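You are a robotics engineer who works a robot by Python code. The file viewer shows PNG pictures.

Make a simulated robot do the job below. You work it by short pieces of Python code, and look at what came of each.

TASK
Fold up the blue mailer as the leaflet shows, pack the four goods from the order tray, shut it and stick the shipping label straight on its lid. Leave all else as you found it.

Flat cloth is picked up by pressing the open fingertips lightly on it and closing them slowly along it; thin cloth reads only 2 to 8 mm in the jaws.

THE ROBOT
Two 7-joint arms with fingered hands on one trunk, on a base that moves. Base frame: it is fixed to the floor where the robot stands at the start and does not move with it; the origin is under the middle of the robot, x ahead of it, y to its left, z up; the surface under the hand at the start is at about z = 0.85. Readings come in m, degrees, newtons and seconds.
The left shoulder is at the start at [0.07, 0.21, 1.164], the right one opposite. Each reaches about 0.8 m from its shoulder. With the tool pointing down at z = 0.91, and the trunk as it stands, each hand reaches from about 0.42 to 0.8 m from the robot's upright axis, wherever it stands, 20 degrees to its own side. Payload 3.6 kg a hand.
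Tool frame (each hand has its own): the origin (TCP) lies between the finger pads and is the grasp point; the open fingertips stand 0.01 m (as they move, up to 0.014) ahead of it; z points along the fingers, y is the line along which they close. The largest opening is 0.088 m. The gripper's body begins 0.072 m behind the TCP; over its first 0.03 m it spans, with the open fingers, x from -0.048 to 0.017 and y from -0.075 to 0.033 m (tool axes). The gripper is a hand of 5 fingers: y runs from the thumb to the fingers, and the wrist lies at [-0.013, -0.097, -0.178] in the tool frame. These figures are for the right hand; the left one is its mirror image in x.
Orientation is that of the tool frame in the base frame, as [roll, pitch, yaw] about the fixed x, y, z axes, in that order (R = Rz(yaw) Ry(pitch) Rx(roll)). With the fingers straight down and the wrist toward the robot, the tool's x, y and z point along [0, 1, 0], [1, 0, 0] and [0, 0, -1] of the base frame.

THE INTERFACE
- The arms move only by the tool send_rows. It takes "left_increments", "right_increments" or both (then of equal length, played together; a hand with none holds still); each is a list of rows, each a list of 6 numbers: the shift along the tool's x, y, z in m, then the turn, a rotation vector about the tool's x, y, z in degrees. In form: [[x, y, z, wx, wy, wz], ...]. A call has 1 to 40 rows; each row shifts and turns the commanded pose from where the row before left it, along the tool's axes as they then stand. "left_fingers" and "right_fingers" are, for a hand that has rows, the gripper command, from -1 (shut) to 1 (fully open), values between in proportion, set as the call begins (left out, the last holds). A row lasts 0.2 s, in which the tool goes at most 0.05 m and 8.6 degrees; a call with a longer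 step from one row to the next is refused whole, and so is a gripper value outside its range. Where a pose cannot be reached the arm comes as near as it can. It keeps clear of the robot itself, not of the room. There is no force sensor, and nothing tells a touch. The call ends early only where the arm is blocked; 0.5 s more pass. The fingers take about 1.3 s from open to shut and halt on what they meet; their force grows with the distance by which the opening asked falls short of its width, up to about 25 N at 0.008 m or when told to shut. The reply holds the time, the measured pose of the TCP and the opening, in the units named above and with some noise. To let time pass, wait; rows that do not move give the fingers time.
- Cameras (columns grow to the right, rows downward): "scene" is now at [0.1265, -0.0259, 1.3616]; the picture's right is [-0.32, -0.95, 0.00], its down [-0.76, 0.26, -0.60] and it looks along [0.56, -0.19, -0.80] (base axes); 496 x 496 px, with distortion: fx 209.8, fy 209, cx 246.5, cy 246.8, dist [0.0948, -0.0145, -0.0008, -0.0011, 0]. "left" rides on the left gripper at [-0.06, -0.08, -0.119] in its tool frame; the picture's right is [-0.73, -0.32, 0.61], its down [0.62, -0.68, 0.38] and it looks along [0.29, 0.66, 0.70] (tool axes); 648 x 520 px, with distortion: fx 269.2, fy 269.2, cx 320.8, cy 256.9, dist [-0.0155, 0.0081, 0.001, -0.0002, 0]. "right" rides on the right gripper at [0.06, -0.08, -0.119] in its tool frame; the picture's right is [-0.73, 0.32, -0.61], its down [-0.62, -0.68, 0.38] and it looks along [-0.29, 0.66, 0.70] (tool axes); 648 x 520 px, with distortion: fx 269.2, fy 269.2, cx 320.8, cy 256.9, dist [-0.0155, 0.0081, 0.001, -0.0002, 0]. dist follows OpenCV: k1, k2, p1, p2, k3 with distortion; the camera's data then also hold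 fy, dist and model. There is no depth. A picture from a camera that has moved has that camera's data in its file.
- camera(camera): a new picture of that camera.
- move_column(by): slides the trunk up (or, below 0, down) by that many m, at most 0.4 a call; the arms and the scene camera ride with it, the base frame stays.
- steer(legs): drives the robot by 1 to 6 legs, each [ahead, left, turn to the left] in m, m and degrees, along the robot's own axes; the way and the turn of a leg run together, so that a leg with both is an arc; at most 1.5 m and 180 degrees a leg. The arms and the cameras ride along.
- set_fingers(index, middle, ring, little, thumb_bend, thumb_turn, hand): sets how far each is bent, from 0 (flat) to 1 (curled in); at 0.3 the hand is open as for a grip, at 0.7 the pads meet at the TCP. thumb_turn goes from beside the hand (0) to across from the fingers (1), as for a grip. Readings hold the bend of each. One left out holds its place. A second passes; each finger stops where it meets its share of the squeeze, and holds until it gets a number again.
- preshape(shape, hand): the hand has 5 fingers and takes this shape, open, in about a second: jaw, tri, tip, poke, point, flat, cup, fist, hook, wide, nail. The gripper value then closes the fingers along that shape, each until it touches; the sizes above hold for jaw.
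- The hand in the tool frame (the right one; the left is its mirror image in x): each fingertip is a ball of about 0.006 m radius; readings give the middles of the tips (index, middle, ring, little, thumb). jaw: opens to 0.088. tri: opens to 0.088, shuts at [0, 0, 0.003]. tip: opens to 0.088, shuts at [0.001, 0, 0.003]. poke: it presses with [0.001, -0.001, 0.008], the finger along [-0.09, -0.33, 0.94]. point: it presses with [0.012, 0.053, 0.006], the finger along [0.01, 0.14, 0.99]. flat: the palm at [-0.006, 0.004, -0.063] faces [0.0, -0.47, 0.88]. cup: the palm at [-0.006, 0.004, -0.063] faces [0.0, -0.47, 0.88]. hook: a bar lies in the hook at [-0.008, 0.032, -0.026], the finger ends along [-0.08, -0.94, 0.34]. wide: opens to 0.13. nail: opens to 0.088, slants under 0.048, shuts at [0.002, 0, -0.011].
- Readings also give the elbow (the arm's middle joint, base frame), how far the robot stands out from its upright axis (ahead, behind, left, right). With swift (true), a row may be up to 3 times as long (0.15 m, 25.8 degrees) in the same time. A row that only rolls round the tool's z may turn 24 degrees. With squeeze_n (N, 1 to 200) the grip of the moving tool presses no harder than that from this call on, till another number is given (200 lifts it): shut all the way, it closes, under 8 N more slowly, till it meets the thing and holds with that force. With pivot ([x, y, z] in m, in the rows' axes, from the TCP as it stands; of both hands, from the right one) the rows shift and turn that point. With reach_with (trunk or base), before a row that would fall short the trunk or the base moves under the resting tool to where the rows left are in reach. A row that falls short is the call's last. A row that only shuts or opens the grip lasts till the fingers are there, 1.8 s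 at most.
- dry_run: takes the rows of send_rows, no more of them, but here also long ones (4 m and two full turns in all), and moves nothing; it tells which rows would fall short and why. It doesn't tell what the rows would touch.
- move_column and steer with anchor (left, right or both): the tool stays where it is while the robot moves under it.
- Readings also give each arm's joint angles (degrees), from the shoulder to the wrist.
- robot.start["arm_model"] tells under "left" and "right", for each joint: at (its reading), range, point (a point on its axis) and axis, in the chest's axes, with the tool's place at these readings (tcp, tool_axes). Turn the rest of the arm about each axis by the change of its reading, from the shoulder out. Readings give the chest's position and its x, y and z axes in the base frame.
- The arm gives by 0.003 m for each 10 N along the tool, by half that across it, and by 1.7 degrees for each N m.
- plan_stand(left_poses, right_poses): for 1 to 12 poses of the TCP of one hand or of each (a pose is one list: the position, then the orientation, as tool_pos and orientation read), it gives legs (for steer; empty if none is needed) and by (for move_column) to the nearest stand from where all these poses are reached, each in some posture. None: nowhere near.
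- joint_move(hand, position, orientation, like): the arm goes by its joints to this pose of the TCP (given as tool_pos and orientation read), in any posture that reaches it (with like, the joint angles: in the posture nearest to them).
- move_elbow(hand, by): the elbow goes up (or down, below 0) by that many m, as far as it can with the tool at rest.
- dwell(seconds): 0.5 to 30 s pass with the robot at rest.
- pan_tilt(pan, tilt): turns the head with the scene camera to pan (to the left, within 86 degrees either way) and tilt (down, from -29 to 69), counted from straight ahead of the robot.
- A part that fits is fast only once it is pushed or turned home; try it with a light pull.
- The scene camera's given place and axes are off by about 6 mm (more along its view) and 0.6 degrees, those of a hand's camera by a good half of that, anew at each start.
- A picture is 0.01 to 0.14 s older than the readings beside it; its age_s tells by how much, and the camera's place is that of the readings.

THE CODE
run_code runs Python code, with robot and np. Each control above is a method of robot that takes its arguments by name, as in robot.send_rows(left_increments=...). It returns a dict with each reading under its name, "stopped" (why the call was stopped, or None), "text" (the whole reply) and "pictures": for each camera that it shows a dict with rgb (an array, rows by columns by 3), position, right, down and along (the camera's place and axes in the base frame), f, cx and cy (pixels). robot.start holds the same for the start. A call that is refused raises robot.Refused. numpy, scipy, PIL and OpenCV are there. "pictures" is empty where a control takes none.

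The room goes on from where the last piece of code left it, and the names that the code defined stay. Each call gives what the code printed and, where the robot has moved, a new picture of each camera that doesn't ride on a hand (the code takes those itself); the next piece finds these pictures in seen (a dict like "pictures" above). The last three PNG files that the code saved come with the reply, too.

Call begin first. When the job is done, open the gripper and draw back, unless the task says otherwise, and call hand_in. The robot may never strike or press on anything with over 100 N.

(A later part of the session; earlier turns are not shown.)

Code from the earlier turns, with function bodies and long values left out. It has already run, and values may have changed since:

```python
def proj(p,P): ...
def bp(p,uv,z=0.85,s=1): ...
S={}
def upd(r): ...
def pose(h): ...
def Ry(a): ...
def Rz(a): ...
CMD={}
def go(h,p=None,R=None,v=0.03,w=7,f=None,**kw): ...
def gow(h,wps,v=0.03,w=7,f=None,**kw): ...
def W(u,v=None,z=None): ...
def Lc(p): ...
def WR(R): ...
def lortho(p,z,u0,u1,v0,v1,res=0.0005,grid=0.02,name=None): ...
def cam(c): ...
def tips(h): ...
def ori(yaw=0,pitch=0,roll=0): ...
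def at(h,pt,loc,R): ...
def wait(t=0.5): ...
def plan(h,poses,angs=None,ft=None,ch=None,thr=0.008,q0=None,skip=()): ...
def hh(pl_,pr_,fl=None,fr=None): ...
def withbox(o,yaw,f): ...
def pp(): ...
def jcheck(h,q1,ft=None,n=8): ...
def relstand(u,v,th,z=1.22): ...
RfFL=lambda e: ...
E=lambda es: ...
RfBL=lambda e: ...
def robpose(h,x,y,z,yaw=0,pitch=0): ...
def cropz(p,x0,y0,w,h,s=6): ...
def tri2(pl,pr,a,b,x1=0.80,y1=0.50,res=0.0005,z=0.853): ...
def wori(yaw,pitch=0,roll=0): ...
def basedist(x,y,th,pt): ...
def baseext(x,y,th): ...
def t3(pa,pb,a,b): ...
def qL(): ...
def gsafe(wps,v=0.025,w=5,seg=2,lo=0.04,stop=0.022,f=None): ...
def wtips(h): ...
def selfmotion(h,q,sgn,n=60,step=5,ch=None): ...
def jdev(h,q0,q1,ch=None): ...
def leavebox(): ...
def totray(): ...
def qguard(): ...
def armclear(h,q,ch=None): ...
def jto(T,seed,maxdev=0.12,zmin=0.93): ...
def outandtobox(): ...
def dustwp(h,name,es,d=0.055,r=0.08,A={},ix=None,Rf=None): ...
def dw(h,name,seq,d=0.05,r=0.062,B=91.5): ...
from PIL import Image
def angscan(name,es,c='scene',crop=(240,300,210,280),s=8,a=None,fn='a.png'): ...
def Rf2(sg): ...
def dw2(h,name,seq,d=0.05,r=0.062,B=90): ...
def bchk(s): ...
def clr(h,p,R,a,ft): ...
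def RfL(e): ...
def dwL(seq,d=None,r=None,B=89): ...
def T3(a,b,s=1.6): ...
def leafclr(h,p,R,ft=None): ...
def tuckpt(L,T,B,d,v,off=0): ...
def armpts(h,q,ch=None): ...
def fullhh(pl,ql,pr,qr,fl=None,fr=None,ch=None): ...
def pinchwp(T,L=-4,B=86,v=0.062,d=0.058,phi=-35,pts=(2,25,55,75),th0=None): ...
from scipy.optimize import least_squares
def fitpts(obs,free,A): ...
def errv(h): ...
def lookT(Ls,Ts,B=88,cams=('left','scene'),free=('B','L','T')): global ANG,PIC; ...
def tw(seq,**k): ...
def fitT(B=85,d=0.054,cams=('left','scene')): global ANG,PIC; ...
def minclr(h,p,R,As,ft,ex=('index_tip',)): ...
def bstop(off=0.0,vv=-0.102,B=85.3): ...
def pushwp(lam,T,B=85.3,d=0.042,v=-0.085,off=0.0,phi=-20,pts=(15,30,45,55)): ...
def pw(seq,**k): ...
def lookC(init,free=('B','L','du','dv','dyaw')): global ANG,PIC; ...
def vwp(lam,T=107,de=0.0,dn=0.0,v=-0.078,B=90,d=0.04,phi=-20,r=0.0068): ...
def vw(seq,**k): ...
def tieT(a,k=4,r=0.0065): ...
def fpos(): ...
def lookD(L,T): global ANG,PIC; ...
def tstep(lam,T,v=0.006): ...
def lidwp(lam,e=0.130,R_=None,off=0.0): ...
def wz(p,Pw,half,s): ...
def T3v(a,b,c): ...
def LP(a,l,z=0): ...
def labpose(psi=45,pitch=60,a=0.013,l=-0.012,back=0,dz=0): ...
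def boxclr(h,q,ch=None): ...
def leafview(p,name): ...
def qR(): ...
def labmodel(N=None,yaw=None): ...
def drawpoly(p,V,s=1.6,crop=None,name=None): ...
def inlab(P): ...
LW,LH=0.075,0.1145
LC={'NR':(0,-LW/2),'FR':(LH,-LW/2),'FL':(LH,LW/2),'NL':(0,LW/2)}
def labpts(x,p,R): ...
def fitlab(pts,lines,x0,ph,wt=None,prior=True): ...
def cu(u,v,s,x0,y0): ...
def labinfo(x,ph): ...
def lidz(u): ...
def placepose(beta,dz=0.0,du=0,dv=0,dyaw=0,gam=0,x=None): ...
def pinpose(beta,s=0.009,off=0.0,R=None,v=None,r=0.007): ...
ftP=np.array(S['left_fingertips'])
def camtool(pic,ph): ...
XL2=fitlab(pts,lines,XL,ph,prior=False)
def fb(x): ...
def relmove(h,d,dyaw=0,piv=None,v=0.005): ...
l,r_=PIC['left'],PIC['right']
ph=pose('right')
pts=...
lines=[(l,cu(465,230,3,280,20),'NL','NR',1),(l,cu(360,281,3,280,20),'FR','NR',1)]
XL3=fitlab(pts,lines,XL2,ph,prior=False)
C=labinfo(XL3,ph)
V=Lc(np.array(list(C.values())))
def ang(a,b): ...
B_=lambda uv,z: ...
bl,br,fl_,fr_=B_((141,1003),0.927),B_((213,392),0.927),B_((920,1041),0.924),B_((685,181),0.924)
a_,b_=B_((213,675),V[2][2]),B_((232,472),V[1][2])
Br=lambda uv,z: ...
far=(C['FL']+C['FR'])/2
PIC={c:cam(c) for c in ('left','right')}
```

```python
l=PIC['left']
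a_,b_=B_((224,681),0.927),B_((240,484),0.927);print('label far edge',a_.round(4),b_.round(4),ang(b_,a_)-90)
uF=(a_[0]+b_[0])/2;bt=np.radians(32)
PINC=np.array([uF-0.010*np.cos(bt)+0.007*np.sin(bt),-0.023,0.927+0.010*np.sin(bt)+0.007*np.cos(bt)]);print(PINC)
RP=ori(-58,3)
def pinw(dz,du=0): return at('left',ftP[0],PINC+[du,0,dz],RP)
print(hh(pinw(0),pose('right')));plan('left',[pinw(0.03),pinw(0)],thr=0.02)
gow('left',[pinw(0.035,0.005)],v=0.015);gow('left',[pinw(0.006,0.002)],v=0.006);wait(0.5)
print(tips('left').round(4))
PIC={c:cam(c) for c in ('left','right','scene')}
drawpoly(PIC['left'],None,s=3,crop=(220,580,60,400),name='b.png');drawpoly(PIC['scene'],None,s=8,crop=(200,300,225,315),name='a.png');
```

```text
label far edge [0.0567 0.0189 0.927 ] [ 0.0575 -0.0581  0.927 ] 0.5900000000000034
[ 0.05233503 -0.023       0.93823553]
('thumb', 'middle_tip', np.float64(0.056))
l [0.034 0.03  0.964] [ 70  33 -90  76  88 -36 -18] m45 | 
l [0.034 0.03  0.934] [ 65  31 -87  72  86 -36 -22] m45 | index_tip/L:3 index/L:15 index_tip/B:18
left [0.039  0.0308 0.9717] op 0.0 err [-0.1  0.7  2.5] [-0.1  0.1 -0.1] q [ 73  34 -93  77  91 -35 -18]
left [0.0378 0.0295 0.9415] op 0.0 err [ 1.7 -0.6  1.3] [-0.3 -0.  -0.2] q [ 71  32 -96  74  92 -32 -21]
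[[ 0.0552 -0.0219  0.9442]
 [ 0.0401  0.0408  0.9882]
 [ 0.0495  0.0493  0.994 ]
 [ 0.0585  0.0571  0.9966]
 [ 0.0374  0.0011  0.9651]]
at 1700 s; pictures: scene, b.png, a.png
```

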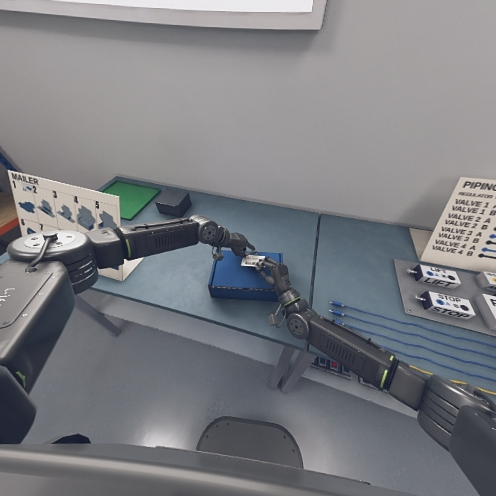

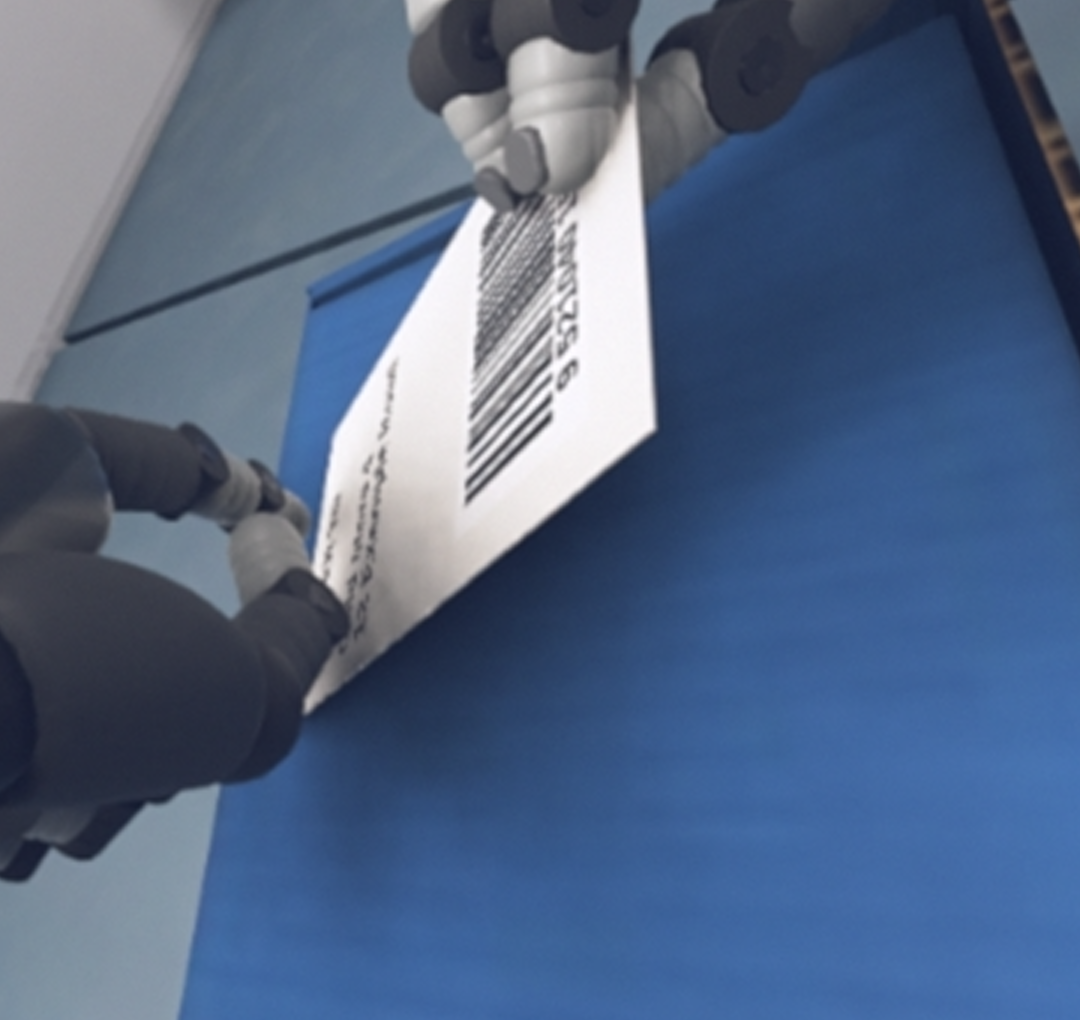

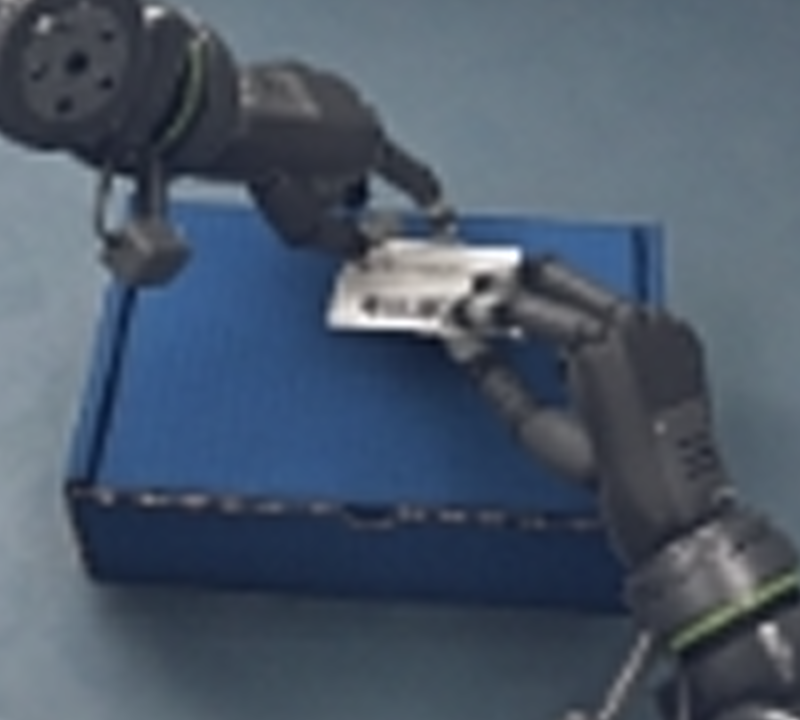

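```python
l=PIC['left'];r_=PIC['right'];ph=pose('right')
pts=[(l,cu(303,715,3,220,60),'FL',1),(l,cu(334,435,3,220,60),'FR',1),(l,cu(656,430,3,220,60),'NL',1),
     (r_,cu(277,134,3,130,250),'NL',.3),(r_,cu(424,400,3,130,250),'FL',.3),(r_,cu(693,445,3,130,250),'FR',.3)]
lines=[(l,cu(636,100,3,220,60),'NL','NR',1),(l,cu(478,198,3,220,60),'FR','NR',1)]
XL4=fitlab(pts,lines,XL3,ph,prior=False)
C,oL,RlL=labpts(XL4,*ph);V=Lc(np.array(list(C.values())));print(V.round(4))
def infl(P): return (np.array(P)-oL)@RlL
print(infl(wtips('left')[[0,4]]).round(4), infl(wtips('right')[[0,1,4]]).round(4))
RP=ori(-68,3)
go('left',*pinw(0.004,0.0),v=0.004,w=3);wait(0.5)
print(infl(wtips('left')[[0,4]]).round(4),np.round(S['left_fingertips'][0],4))
drawpoly(cam('left'),None,s=3,crop=(220,580,60,400),name='b.png');
```

```text
res [-1.   1.1  1.1 -0.8  0.6  0.   0.5 -0.3  1.   0.5  1.2  0.1  0.8 -0. ]
[[-0.0382 -0.0564  0.9923]
 [ 0.0569 -0.0583  0.9285]
 [ 0.0573  0.0167  0.9269]
 [-0.0378  0.0185  0.9906]]
[[ 0.1038 -0.0014  0.0126]
 [ 0.077   0.021   0.0205]] [[ 0.0087 -0.0068  0.005 ]
 [ 0.0185 -0.0157  0.0055]
 [ 0.0142 -0.0099 -0.0036]]
left [0.0445 0.0323 0.9406] op 0.0 err [ 0.9 -0.1  2.4] [-0.1 -0.2 -0.1] q [ 68  30 -88  66 104 -40 -44]
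[[ 0.1021 -0.0014  0.011 ]
 [ 0.0787  0.0237  0.0212]] [-0.0122  0.053   0.0001]
at 1702 s; pictures: scene, b.png
```

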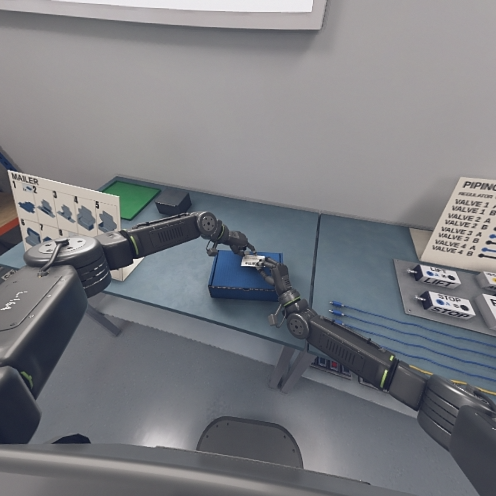

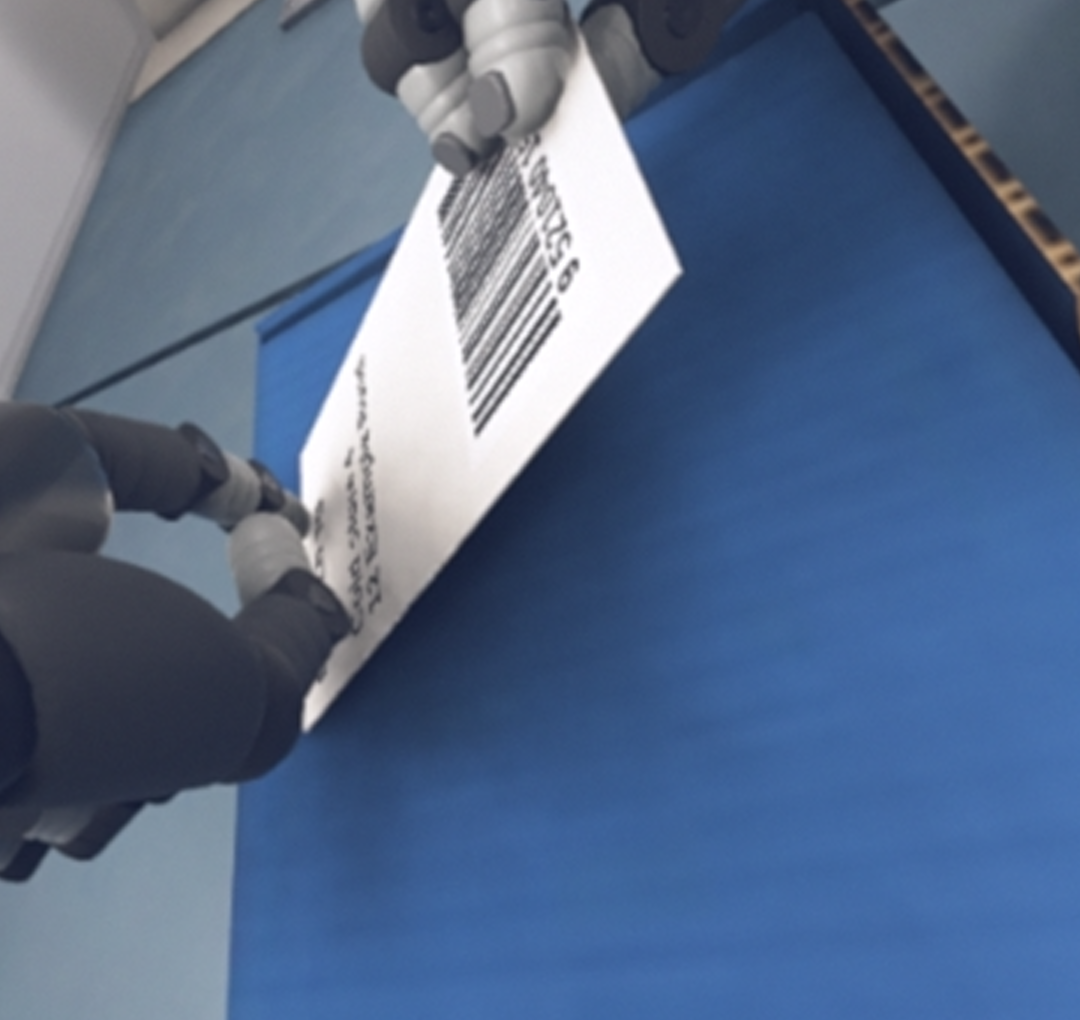

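```python
ims=[]
for dz in (-0.003,-0.002,-0.002):
    relmove('left',[0,0,dz],v=0.002);wait(0.5)
    print(infl(wtips('left')[0]).round(4),np.round(S['left_fingertips'][0],4),np.round(S['right_fingertips'][4],4))
    ims.append(drawpoly(cam('left'),None,s=5,crop=(280,370,180,320)))
Image.fromarray(np.hstack(ims)).save('b.png')
drawpoly(cam('right'),None,s=3,crop=(130,500,250,480),name='c.png');
```

```text
left [0.0438 0.0331 0.9367] op 0.0 err [0.2 0.7 1.5] [-0.3 -0.1 -0. ] q [ 68  30 -88  65 104 -40 -45]
[0.1038 0.     0.0071] [-0.0122  0.053   0.0001] [ 0.0001 -0.0043  0.0023]
left [0.0448 0.0314 0.936 ] op 0.0 err [ 1.2 -1.1  2.8] [-0.3 -0.1 -0. ] q [ 67  29 -88  65 104 -40 -45]
[ 0.1056 -0.0012  0.0077] [-0.0112  0.0527 -0.0002] [ 0.0001 -0.0043  0.0023]
left [0.0436 0.0322 0.9339] op 0.0 err [-0.  -0.2  2.7] [-0.4 -0.3  0.1] q [ 67  29 -88  64 104 -40 -45]
[ 1.067e-01 -1.000e-04  5.600e-03] [-0.0105  0.0525  0.0006] [-0.0009 -0.0036  0.0015]
at 1705 s; pictures: scene, b.png, c.png
```

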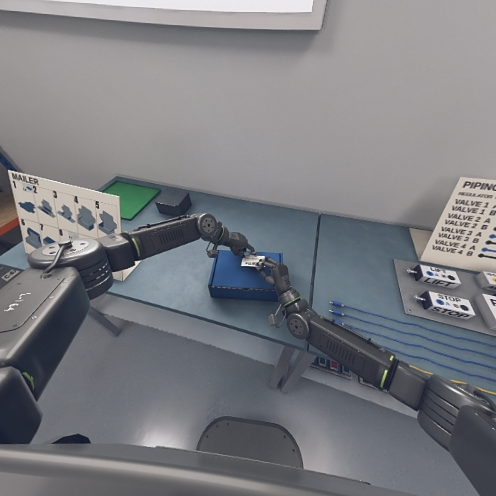

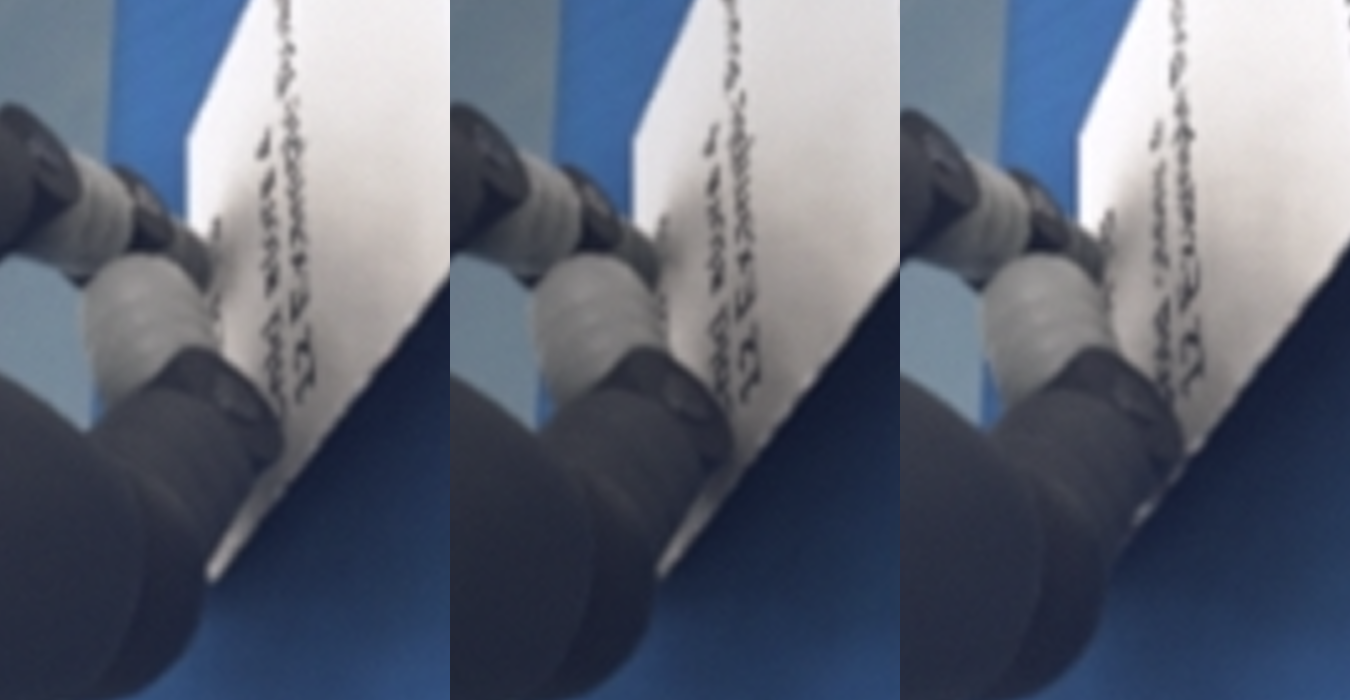

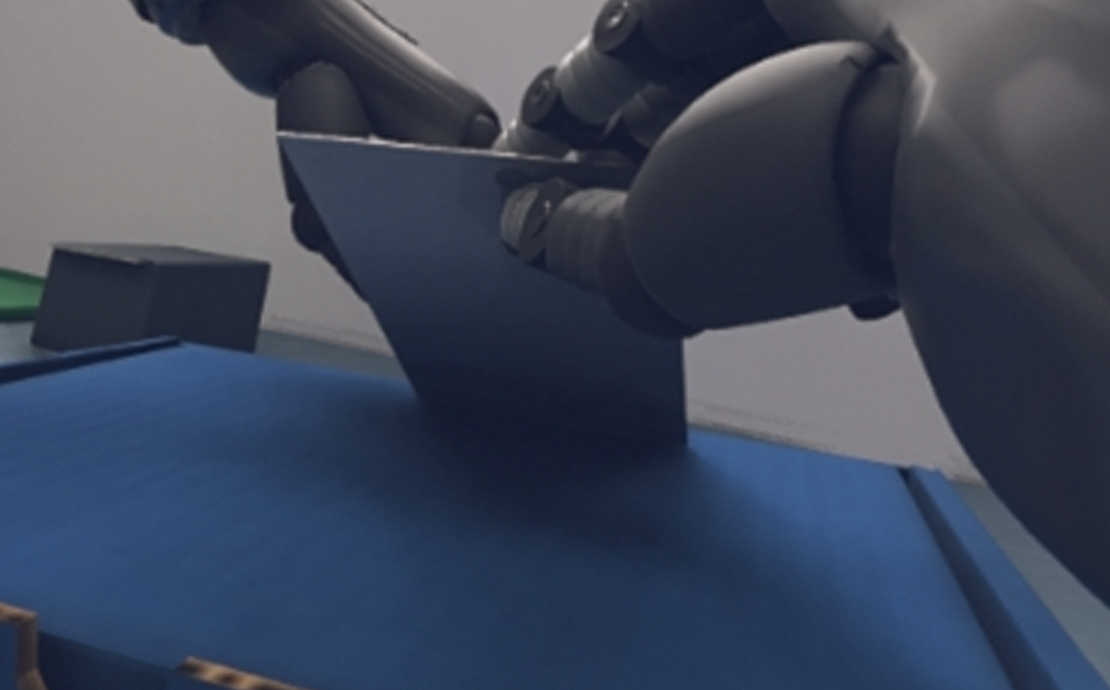

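```python
PIC={c:cam(c) for c in ('left','right','scene')}
l=PIC['left'];drawpoly(l,None,s=3,crop=(240,600,20,420),name='b.png');
```

```text
at 1705 s; pictures: b.png
```

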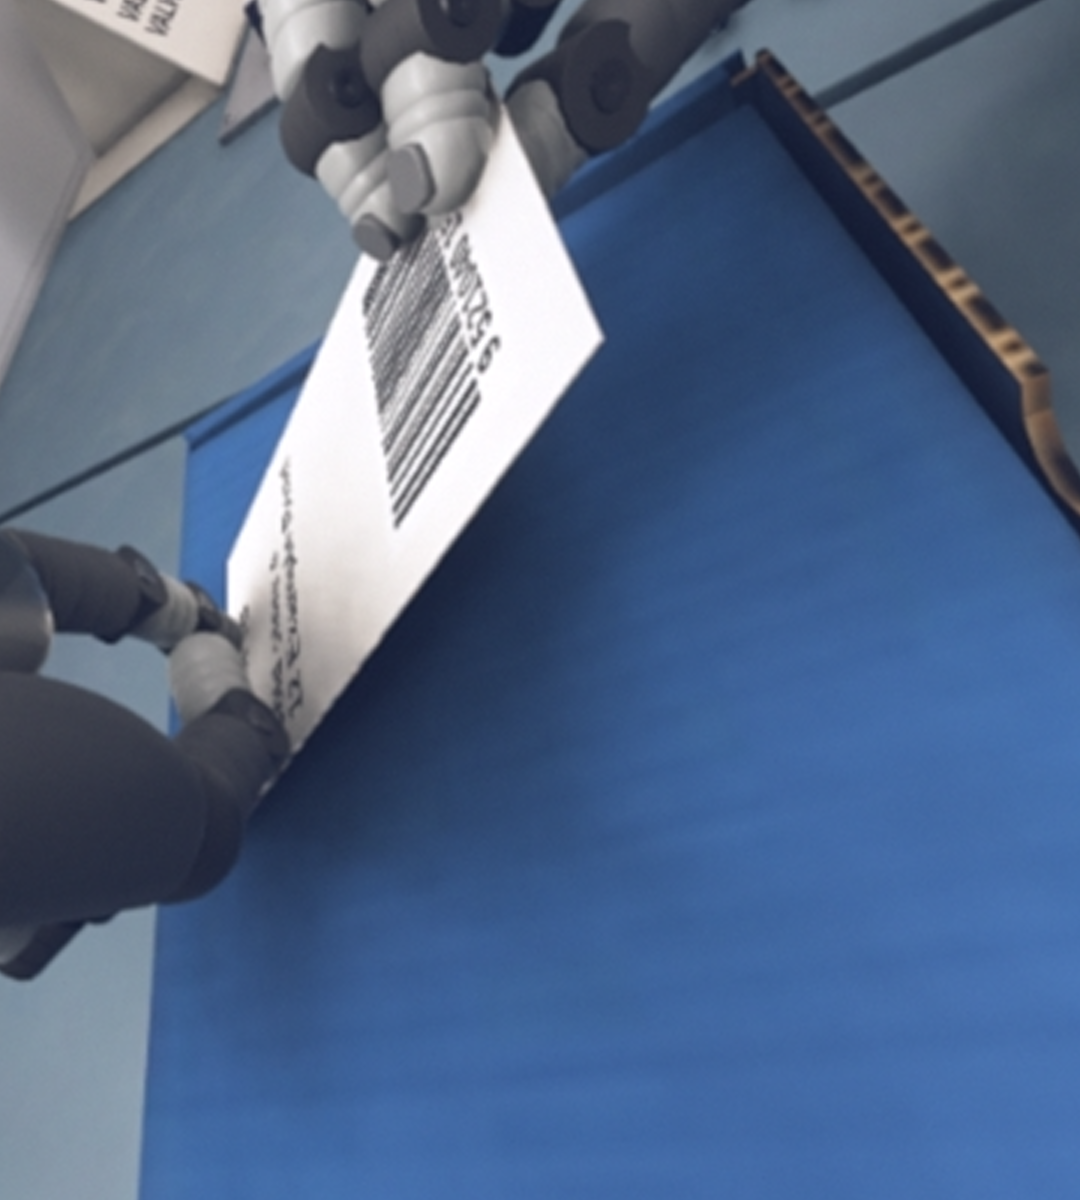

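```python
c3=lambda u,v: cu(u,v,3,240,20)
B2=lambda uv,z: Lc(bp(l,c3(*uv),z,1))
b1,b2=B2((189,450),0.927),B2((139,1190),0.927);f1,f2=B2((745,108),0.924),B2((1075,540),0.924)
print(b1.round(4),b2.round(4),ang(b1,b2)-90,f1.round(4),f2.round(4),ang(f1,f2)-90)
def labC(x):
    Rl=Rz(x[2])@Ry(x[3]);o=np.array([x[0],x[1],0.927])-Rl@np.array([LH,0,0]);return {k:W(o+Rl@np.array([a,b,0])) for k,(a,b) in LC.items()}
def ff(x):
    C=labC(x);out=list(proj(l,C['NL'])-c3(604,339))+list(proj(l,C['FR'])-c3(228,561))
    for uv,k1,k2 in [((505,115),'NL','NR'),((363,256),'FR','NR'),((305,741),'NL','FL'),((228,612),'FR','FL')]:
        a,b=proj(l,C[k1]),proj(l,C[k2]);n=np.array([-(b-a)[1],(b-a)[0]]);n/=np.linalg.norm(n);out.append((np.array(c3(*uv))-a)@n)
    return np.array(out)
rr=least_squares(ff,[0.057,-0.02,0,32],x_scale=[.001,.001,1,1]);print(rr.x.round(4),rr.fun.round(1))
print([ (k,v) for k,v in S.items() if 'bend' in k or 'finger' in k and 'tips' not in k])
```

```text
[ 0.075  -0.1136  0.927 ] [0.0759 0.0798 0.927 ] -0.269999999999996 [-0.0754 -0.1072  0.924 ] [-0.076   0.0134  0.924 ] 0.29000000000000625
[ 5.71000e-02 -1.96000e-02  1.31230e+00  3.26651e+01] [-0.2 -0.4  0.4  1.2  0.2 -1.5 -1.   0.4]
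[('left_bend', [0.28, 1.0, 1.0, 1.0, 0.98, 0.87]), ('right_bend', [0.7, 0.7, 1.0, 1.0, 0.71, 1.0])]
at 1705 s; pictures: none, as the robot has not moved
```

```python
relmove('right',[0,0,0],-1.1,W(0.052,-0.021,0.93),v=0.001);wait(0.5)
l=cam('left');drawpoly(l,None,s=3,crop=(240,600,20,420),name='b.png');print(np.round(S['left_fingertips'][0],4))
```

```text
right [-0.0297 -0.0316  0.9853] op 0.0 err [-2.1  0.2 -1.3] [-0.4  0.  -0.3] q [ 27  26 -68  83  67  40  -3]
[-0.0126  0.0533  0.0002]
at 1706 s; pictures: scene, b.png
```

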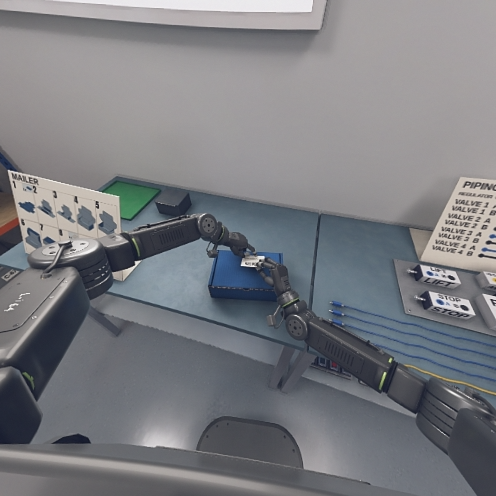

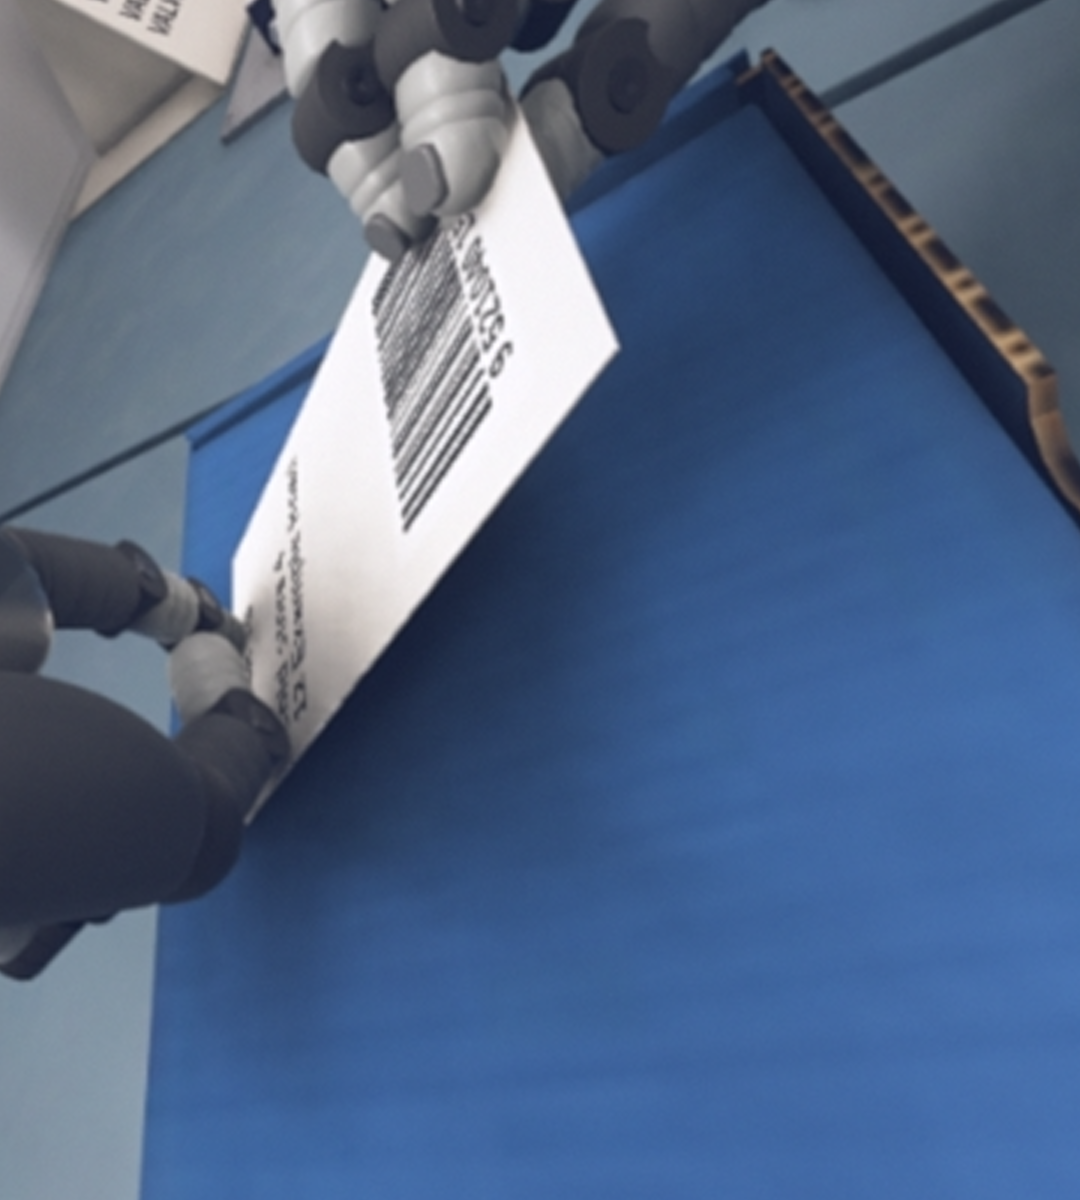

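```python
def meas(NL,FR,lines,bk,fr):
    b1,b2=B2(bk[0],0.927),B2(bk[1],0.927);f1,f2=B2(fr[0],0.924),B2(fr[1],0.924)
    print(b1.round(4),b2.round(4),ang(b1,b2)-90,f1.round(4),f2.round(4),ang(f1,f2)-90)
    def ff(x):
        C=labC(x);out=list(proj(l,C['NL'])-c3(*NL))+list(proj(l,C['FR'])-c3(*FR))
        for uv,k1,k2 in lines:
            a,b=proj(l,C[k1]),proj(l,C[k2]);n=np.array([-(b-a)[1],(b-a)[0]]);n/=np.linalg.norm(n);out.append((np.array(c3(*uv))-a)@n)
        return np.array(out)
    rr=least_squares(ff,[0.057,-0.02,0,32],x_scale=[.001,.001,1,1]);print(rr.x.round(4),rr.fun.round(1));return rr.x
XP=meas((620,349),(233,559),[((520,115),'NL','NR'),((372,254),'FR','NR'),((247,822),'NL','FL'),((233,612),'FR','FL')],[(192,449),(140,1190)],[(752,106),(1075,528)])
print(tips('left')[0],errv('left'),errv('right'))
```

```text
[ 0.0745 -0.1136  0.927 ] [0.076  0.0795 0.927 ] -0.4399999999999977 [-0.0759 -0.1072  0.924 ] [-0.0763  0.0112  0.924 ] 0.18999999999999773
[ 5.65000e-02 -1.96000e-02  5.93200e-01  3.24404e+01] [-0.5 -0.6  0.4  1.4  0.2 -2.1 -0.8  0.2]
[ 0.05247809 -0.0229334   0.93774713] [ 0.00045114 -0.00134184  0.00343084] [-0.00222004  0.00039168 -0.00124084]
at 1706 s; pictures: none, as the robot has not moved
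```

```python
relmove('left',[0,0,-0.0015],v=0.001);wait(0.5);print(np.round(S['left_fingertips'][0],4))
upd(robot.set_fingers(hand='right',index=0.55,middle=0.55))
print(S['right_bend'],np.round(S['right_fingertips'],4))
l=cam('left');drawpoly(l,None,s=3,crop=(240,600,20,420),name='b.png');drawpoly(cam('right'),None,s=3,crop=(130,500,250,480),name='c.png');
```

```text
left [0.0451 0.0322 0.9351] op 0.0 err [ 1.5 -0.2  5.4] [-0.7 -0.4  0.2] q [ 67  29 -88  64 104 -40 -46]
[-0.0121  0.0539 -0.0002]
[0.59, 0.59, 1.0, 1.0, 0.72, 1.0] [[ 0.0088  0.0187  0.0028]
 [-0.0078  0.0182  0.0027]
 [-0.0206 -0.0038 -0.0549]
 [-0.031  -0.0041 -0.0604]
 [-0.0009 -0.0036  0.0015]]
at 1709 s; pictures: scene, b.png, c.png
```

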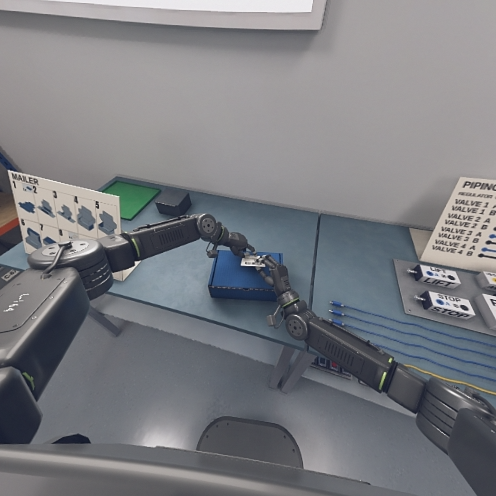

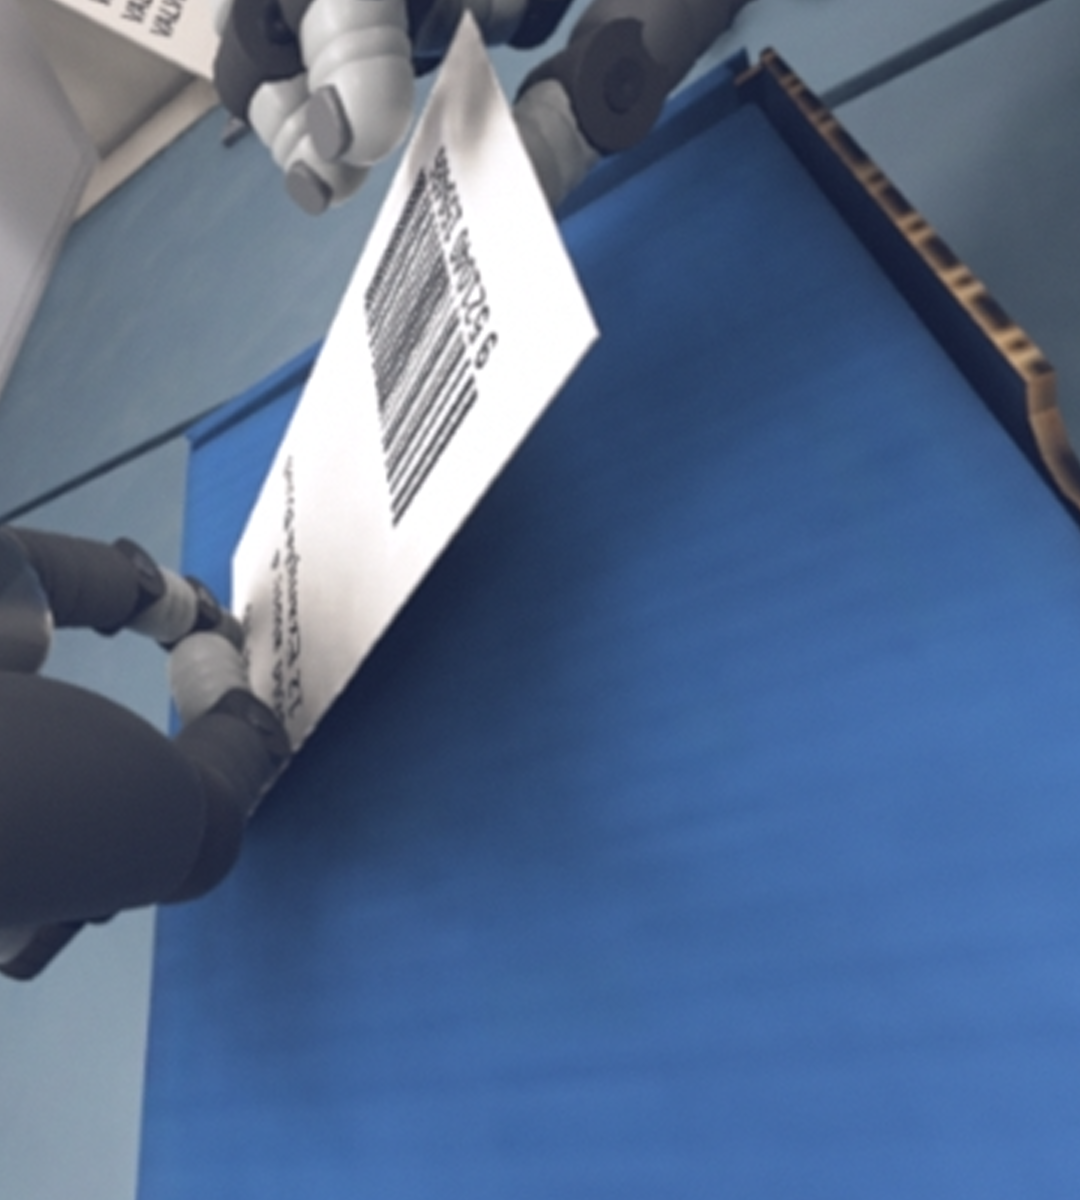

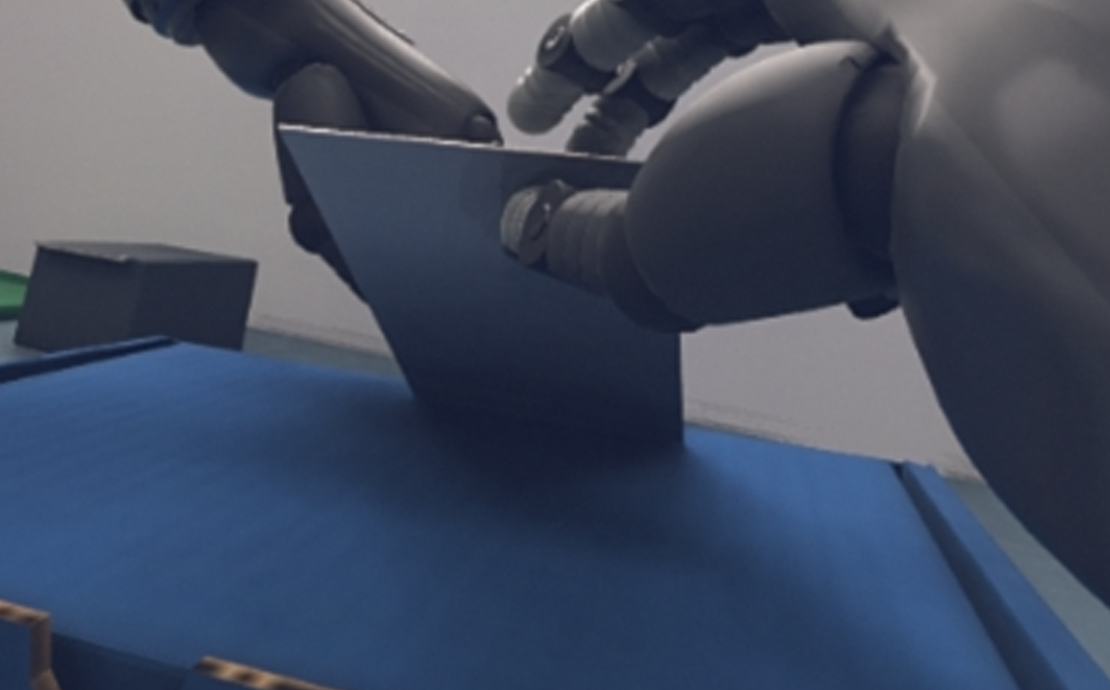

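```python
bt=np.radians(32)
relmove('right',[-0.008*np.cos(bt),0,0.008*np.sin(bt)],v=0.002)
l=cam('left');drawpoly(l,None,s=2,crop=(240,600,20,420),name='a.png')
relmove('right',[-0.022*np.cos(bt),-0.002,0.022*np.sin(bt)],v=0.003);wait(0.5)
l=cam('left');drawpoly(l,None,s=3,crop=(240,600,20,420),name='b.png');drawpoly(cam('right'),None,s=1.6,name='c.png');print(errv('left'),np.round(S['left_fingertips'][0],4))
```

```text
right [-0.0342 -0.0304  0.99  ] op 0.0123 err [ 0.2  1.5 -0.9] [-0.3  0.1 -0.2] q [ 27  27 -70  85  70  40  -6]
right [-0.0538 -0.0322  1.0024] op 0.0117 err [-0.8  1.7 -0.1] [-0.3  0.1 -0.2] q [ 24  30 -68  92  72  38 -10]
[ 0.00045631 -0.00039317  0.00143084] [-0.0114  0.0528 -0.0006]
at 1713 s; pictures: scene, a.png, b.png, c.png
```

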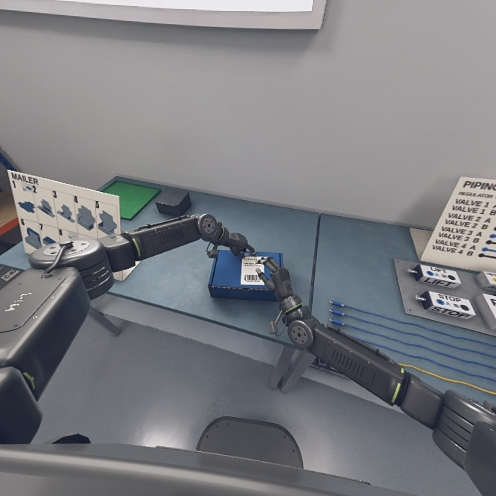

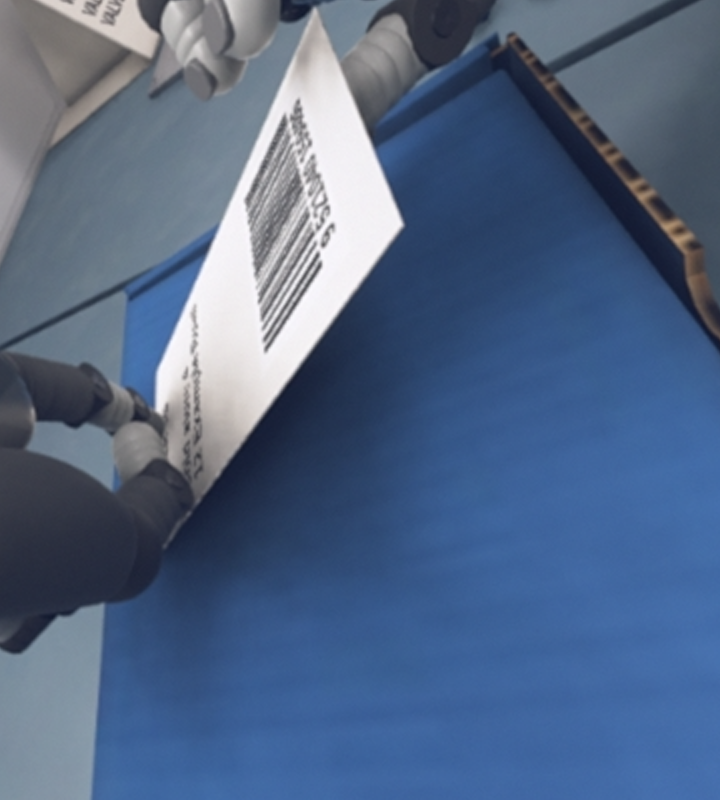

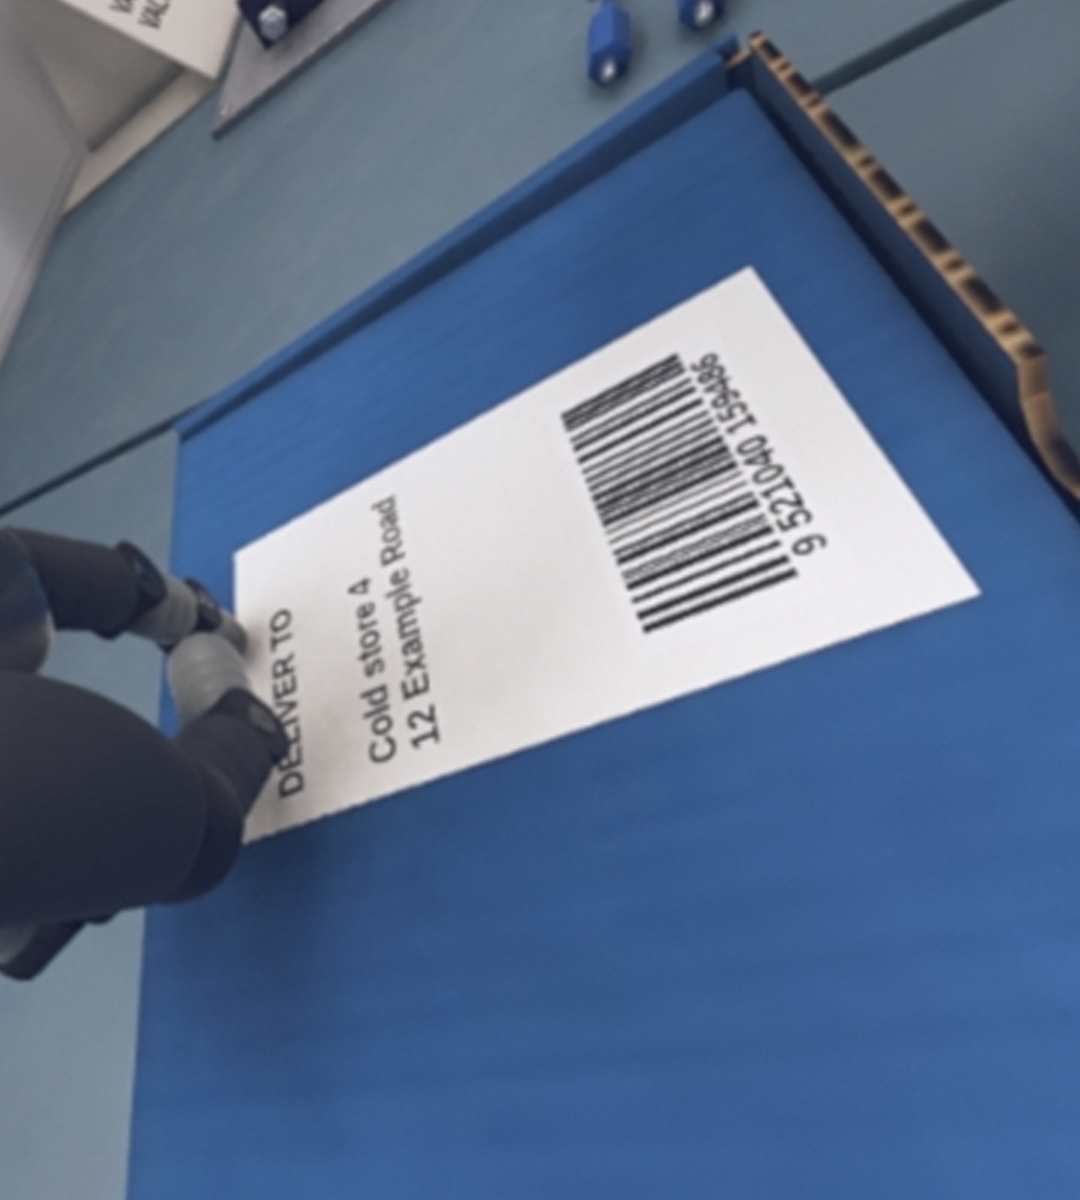

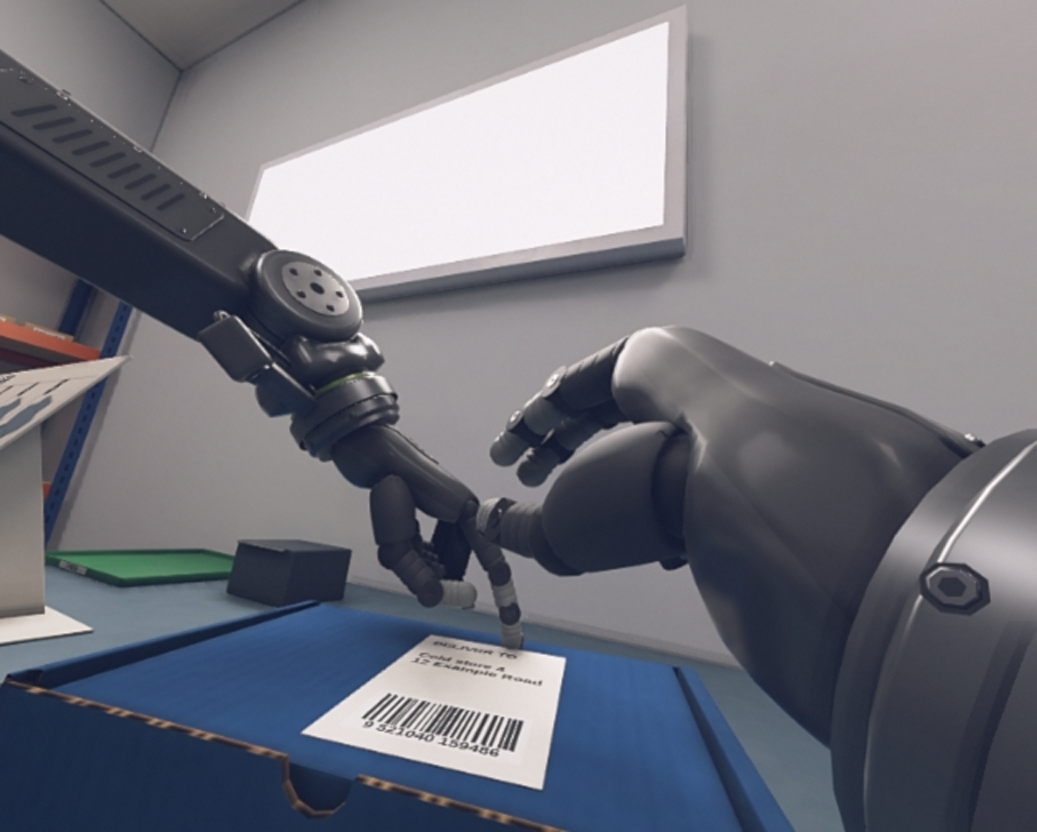

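```python
FR_,NR_,NL_,E_=B2((235,553),0.9272),B2((751,266),0.9248),B2((980,594),0.9248),B2((244,843),0.9272)
b1,b2=B2((181,440),0.9275),B2((128,1190),0.9275);f1,f2=B2((742,88),0.9243),B2((1075,518),0.9243)
print(FR_.round(4),NR_.round(4),NL_.round(4),E_.round(4))
print('label long',ang(NR_,FR_),ang(NL_,E_),'near',ang(NR_,NL_)-90,'| lid back',ang(b1,b2)-90,'front',ang(f1,f2)-90,'right',ang(f1,b1),b1.round(4),f1.round(4))
r_=cam('right');Br=lambda uv,z: Lc(bp(r_,cu(*uv,1.6,0,0),z,1))
Q=[Br((431,635),0.9275),Br((566,658),0.9275),Br((544,789),0.9252),Br((302,733),0.9252)];print(np.round(Q,4),ang(Q[3],Q[0]),ang(Q[2],Q[1]),ang(Q[2],Q[3])-90)
lortho(l,0.926,-0.09,0.09,-0.13,0.13,res=0.00025,grid=0.02,name='a.png');
```

```text
[ 0.0529 -0.052   0.9272] [-0.0612 -0.0537  0.9248] [-0.0636  0.0215  0.9248] [0.0501 0.0247 0.9272]
label long 0.84 1.59 near 1.8199999999999932 | lid back -0.5300000000000011 front 0.1599999999999966 right -2.37 [ 0.0738 -0.1093  0.9275] [-0.0745 -0.1031  0.9243]
[[ 0.0524  0.0261  0.9275]
 [ 0.0547 -0.0503  0.9275]
 [-0.0613 -0.0546  0.9252]
 [-0.0637  0.0208  0.9252]] 2.64 2.1 1.8700000000000045
at 1713 s; pictures: a.png
```

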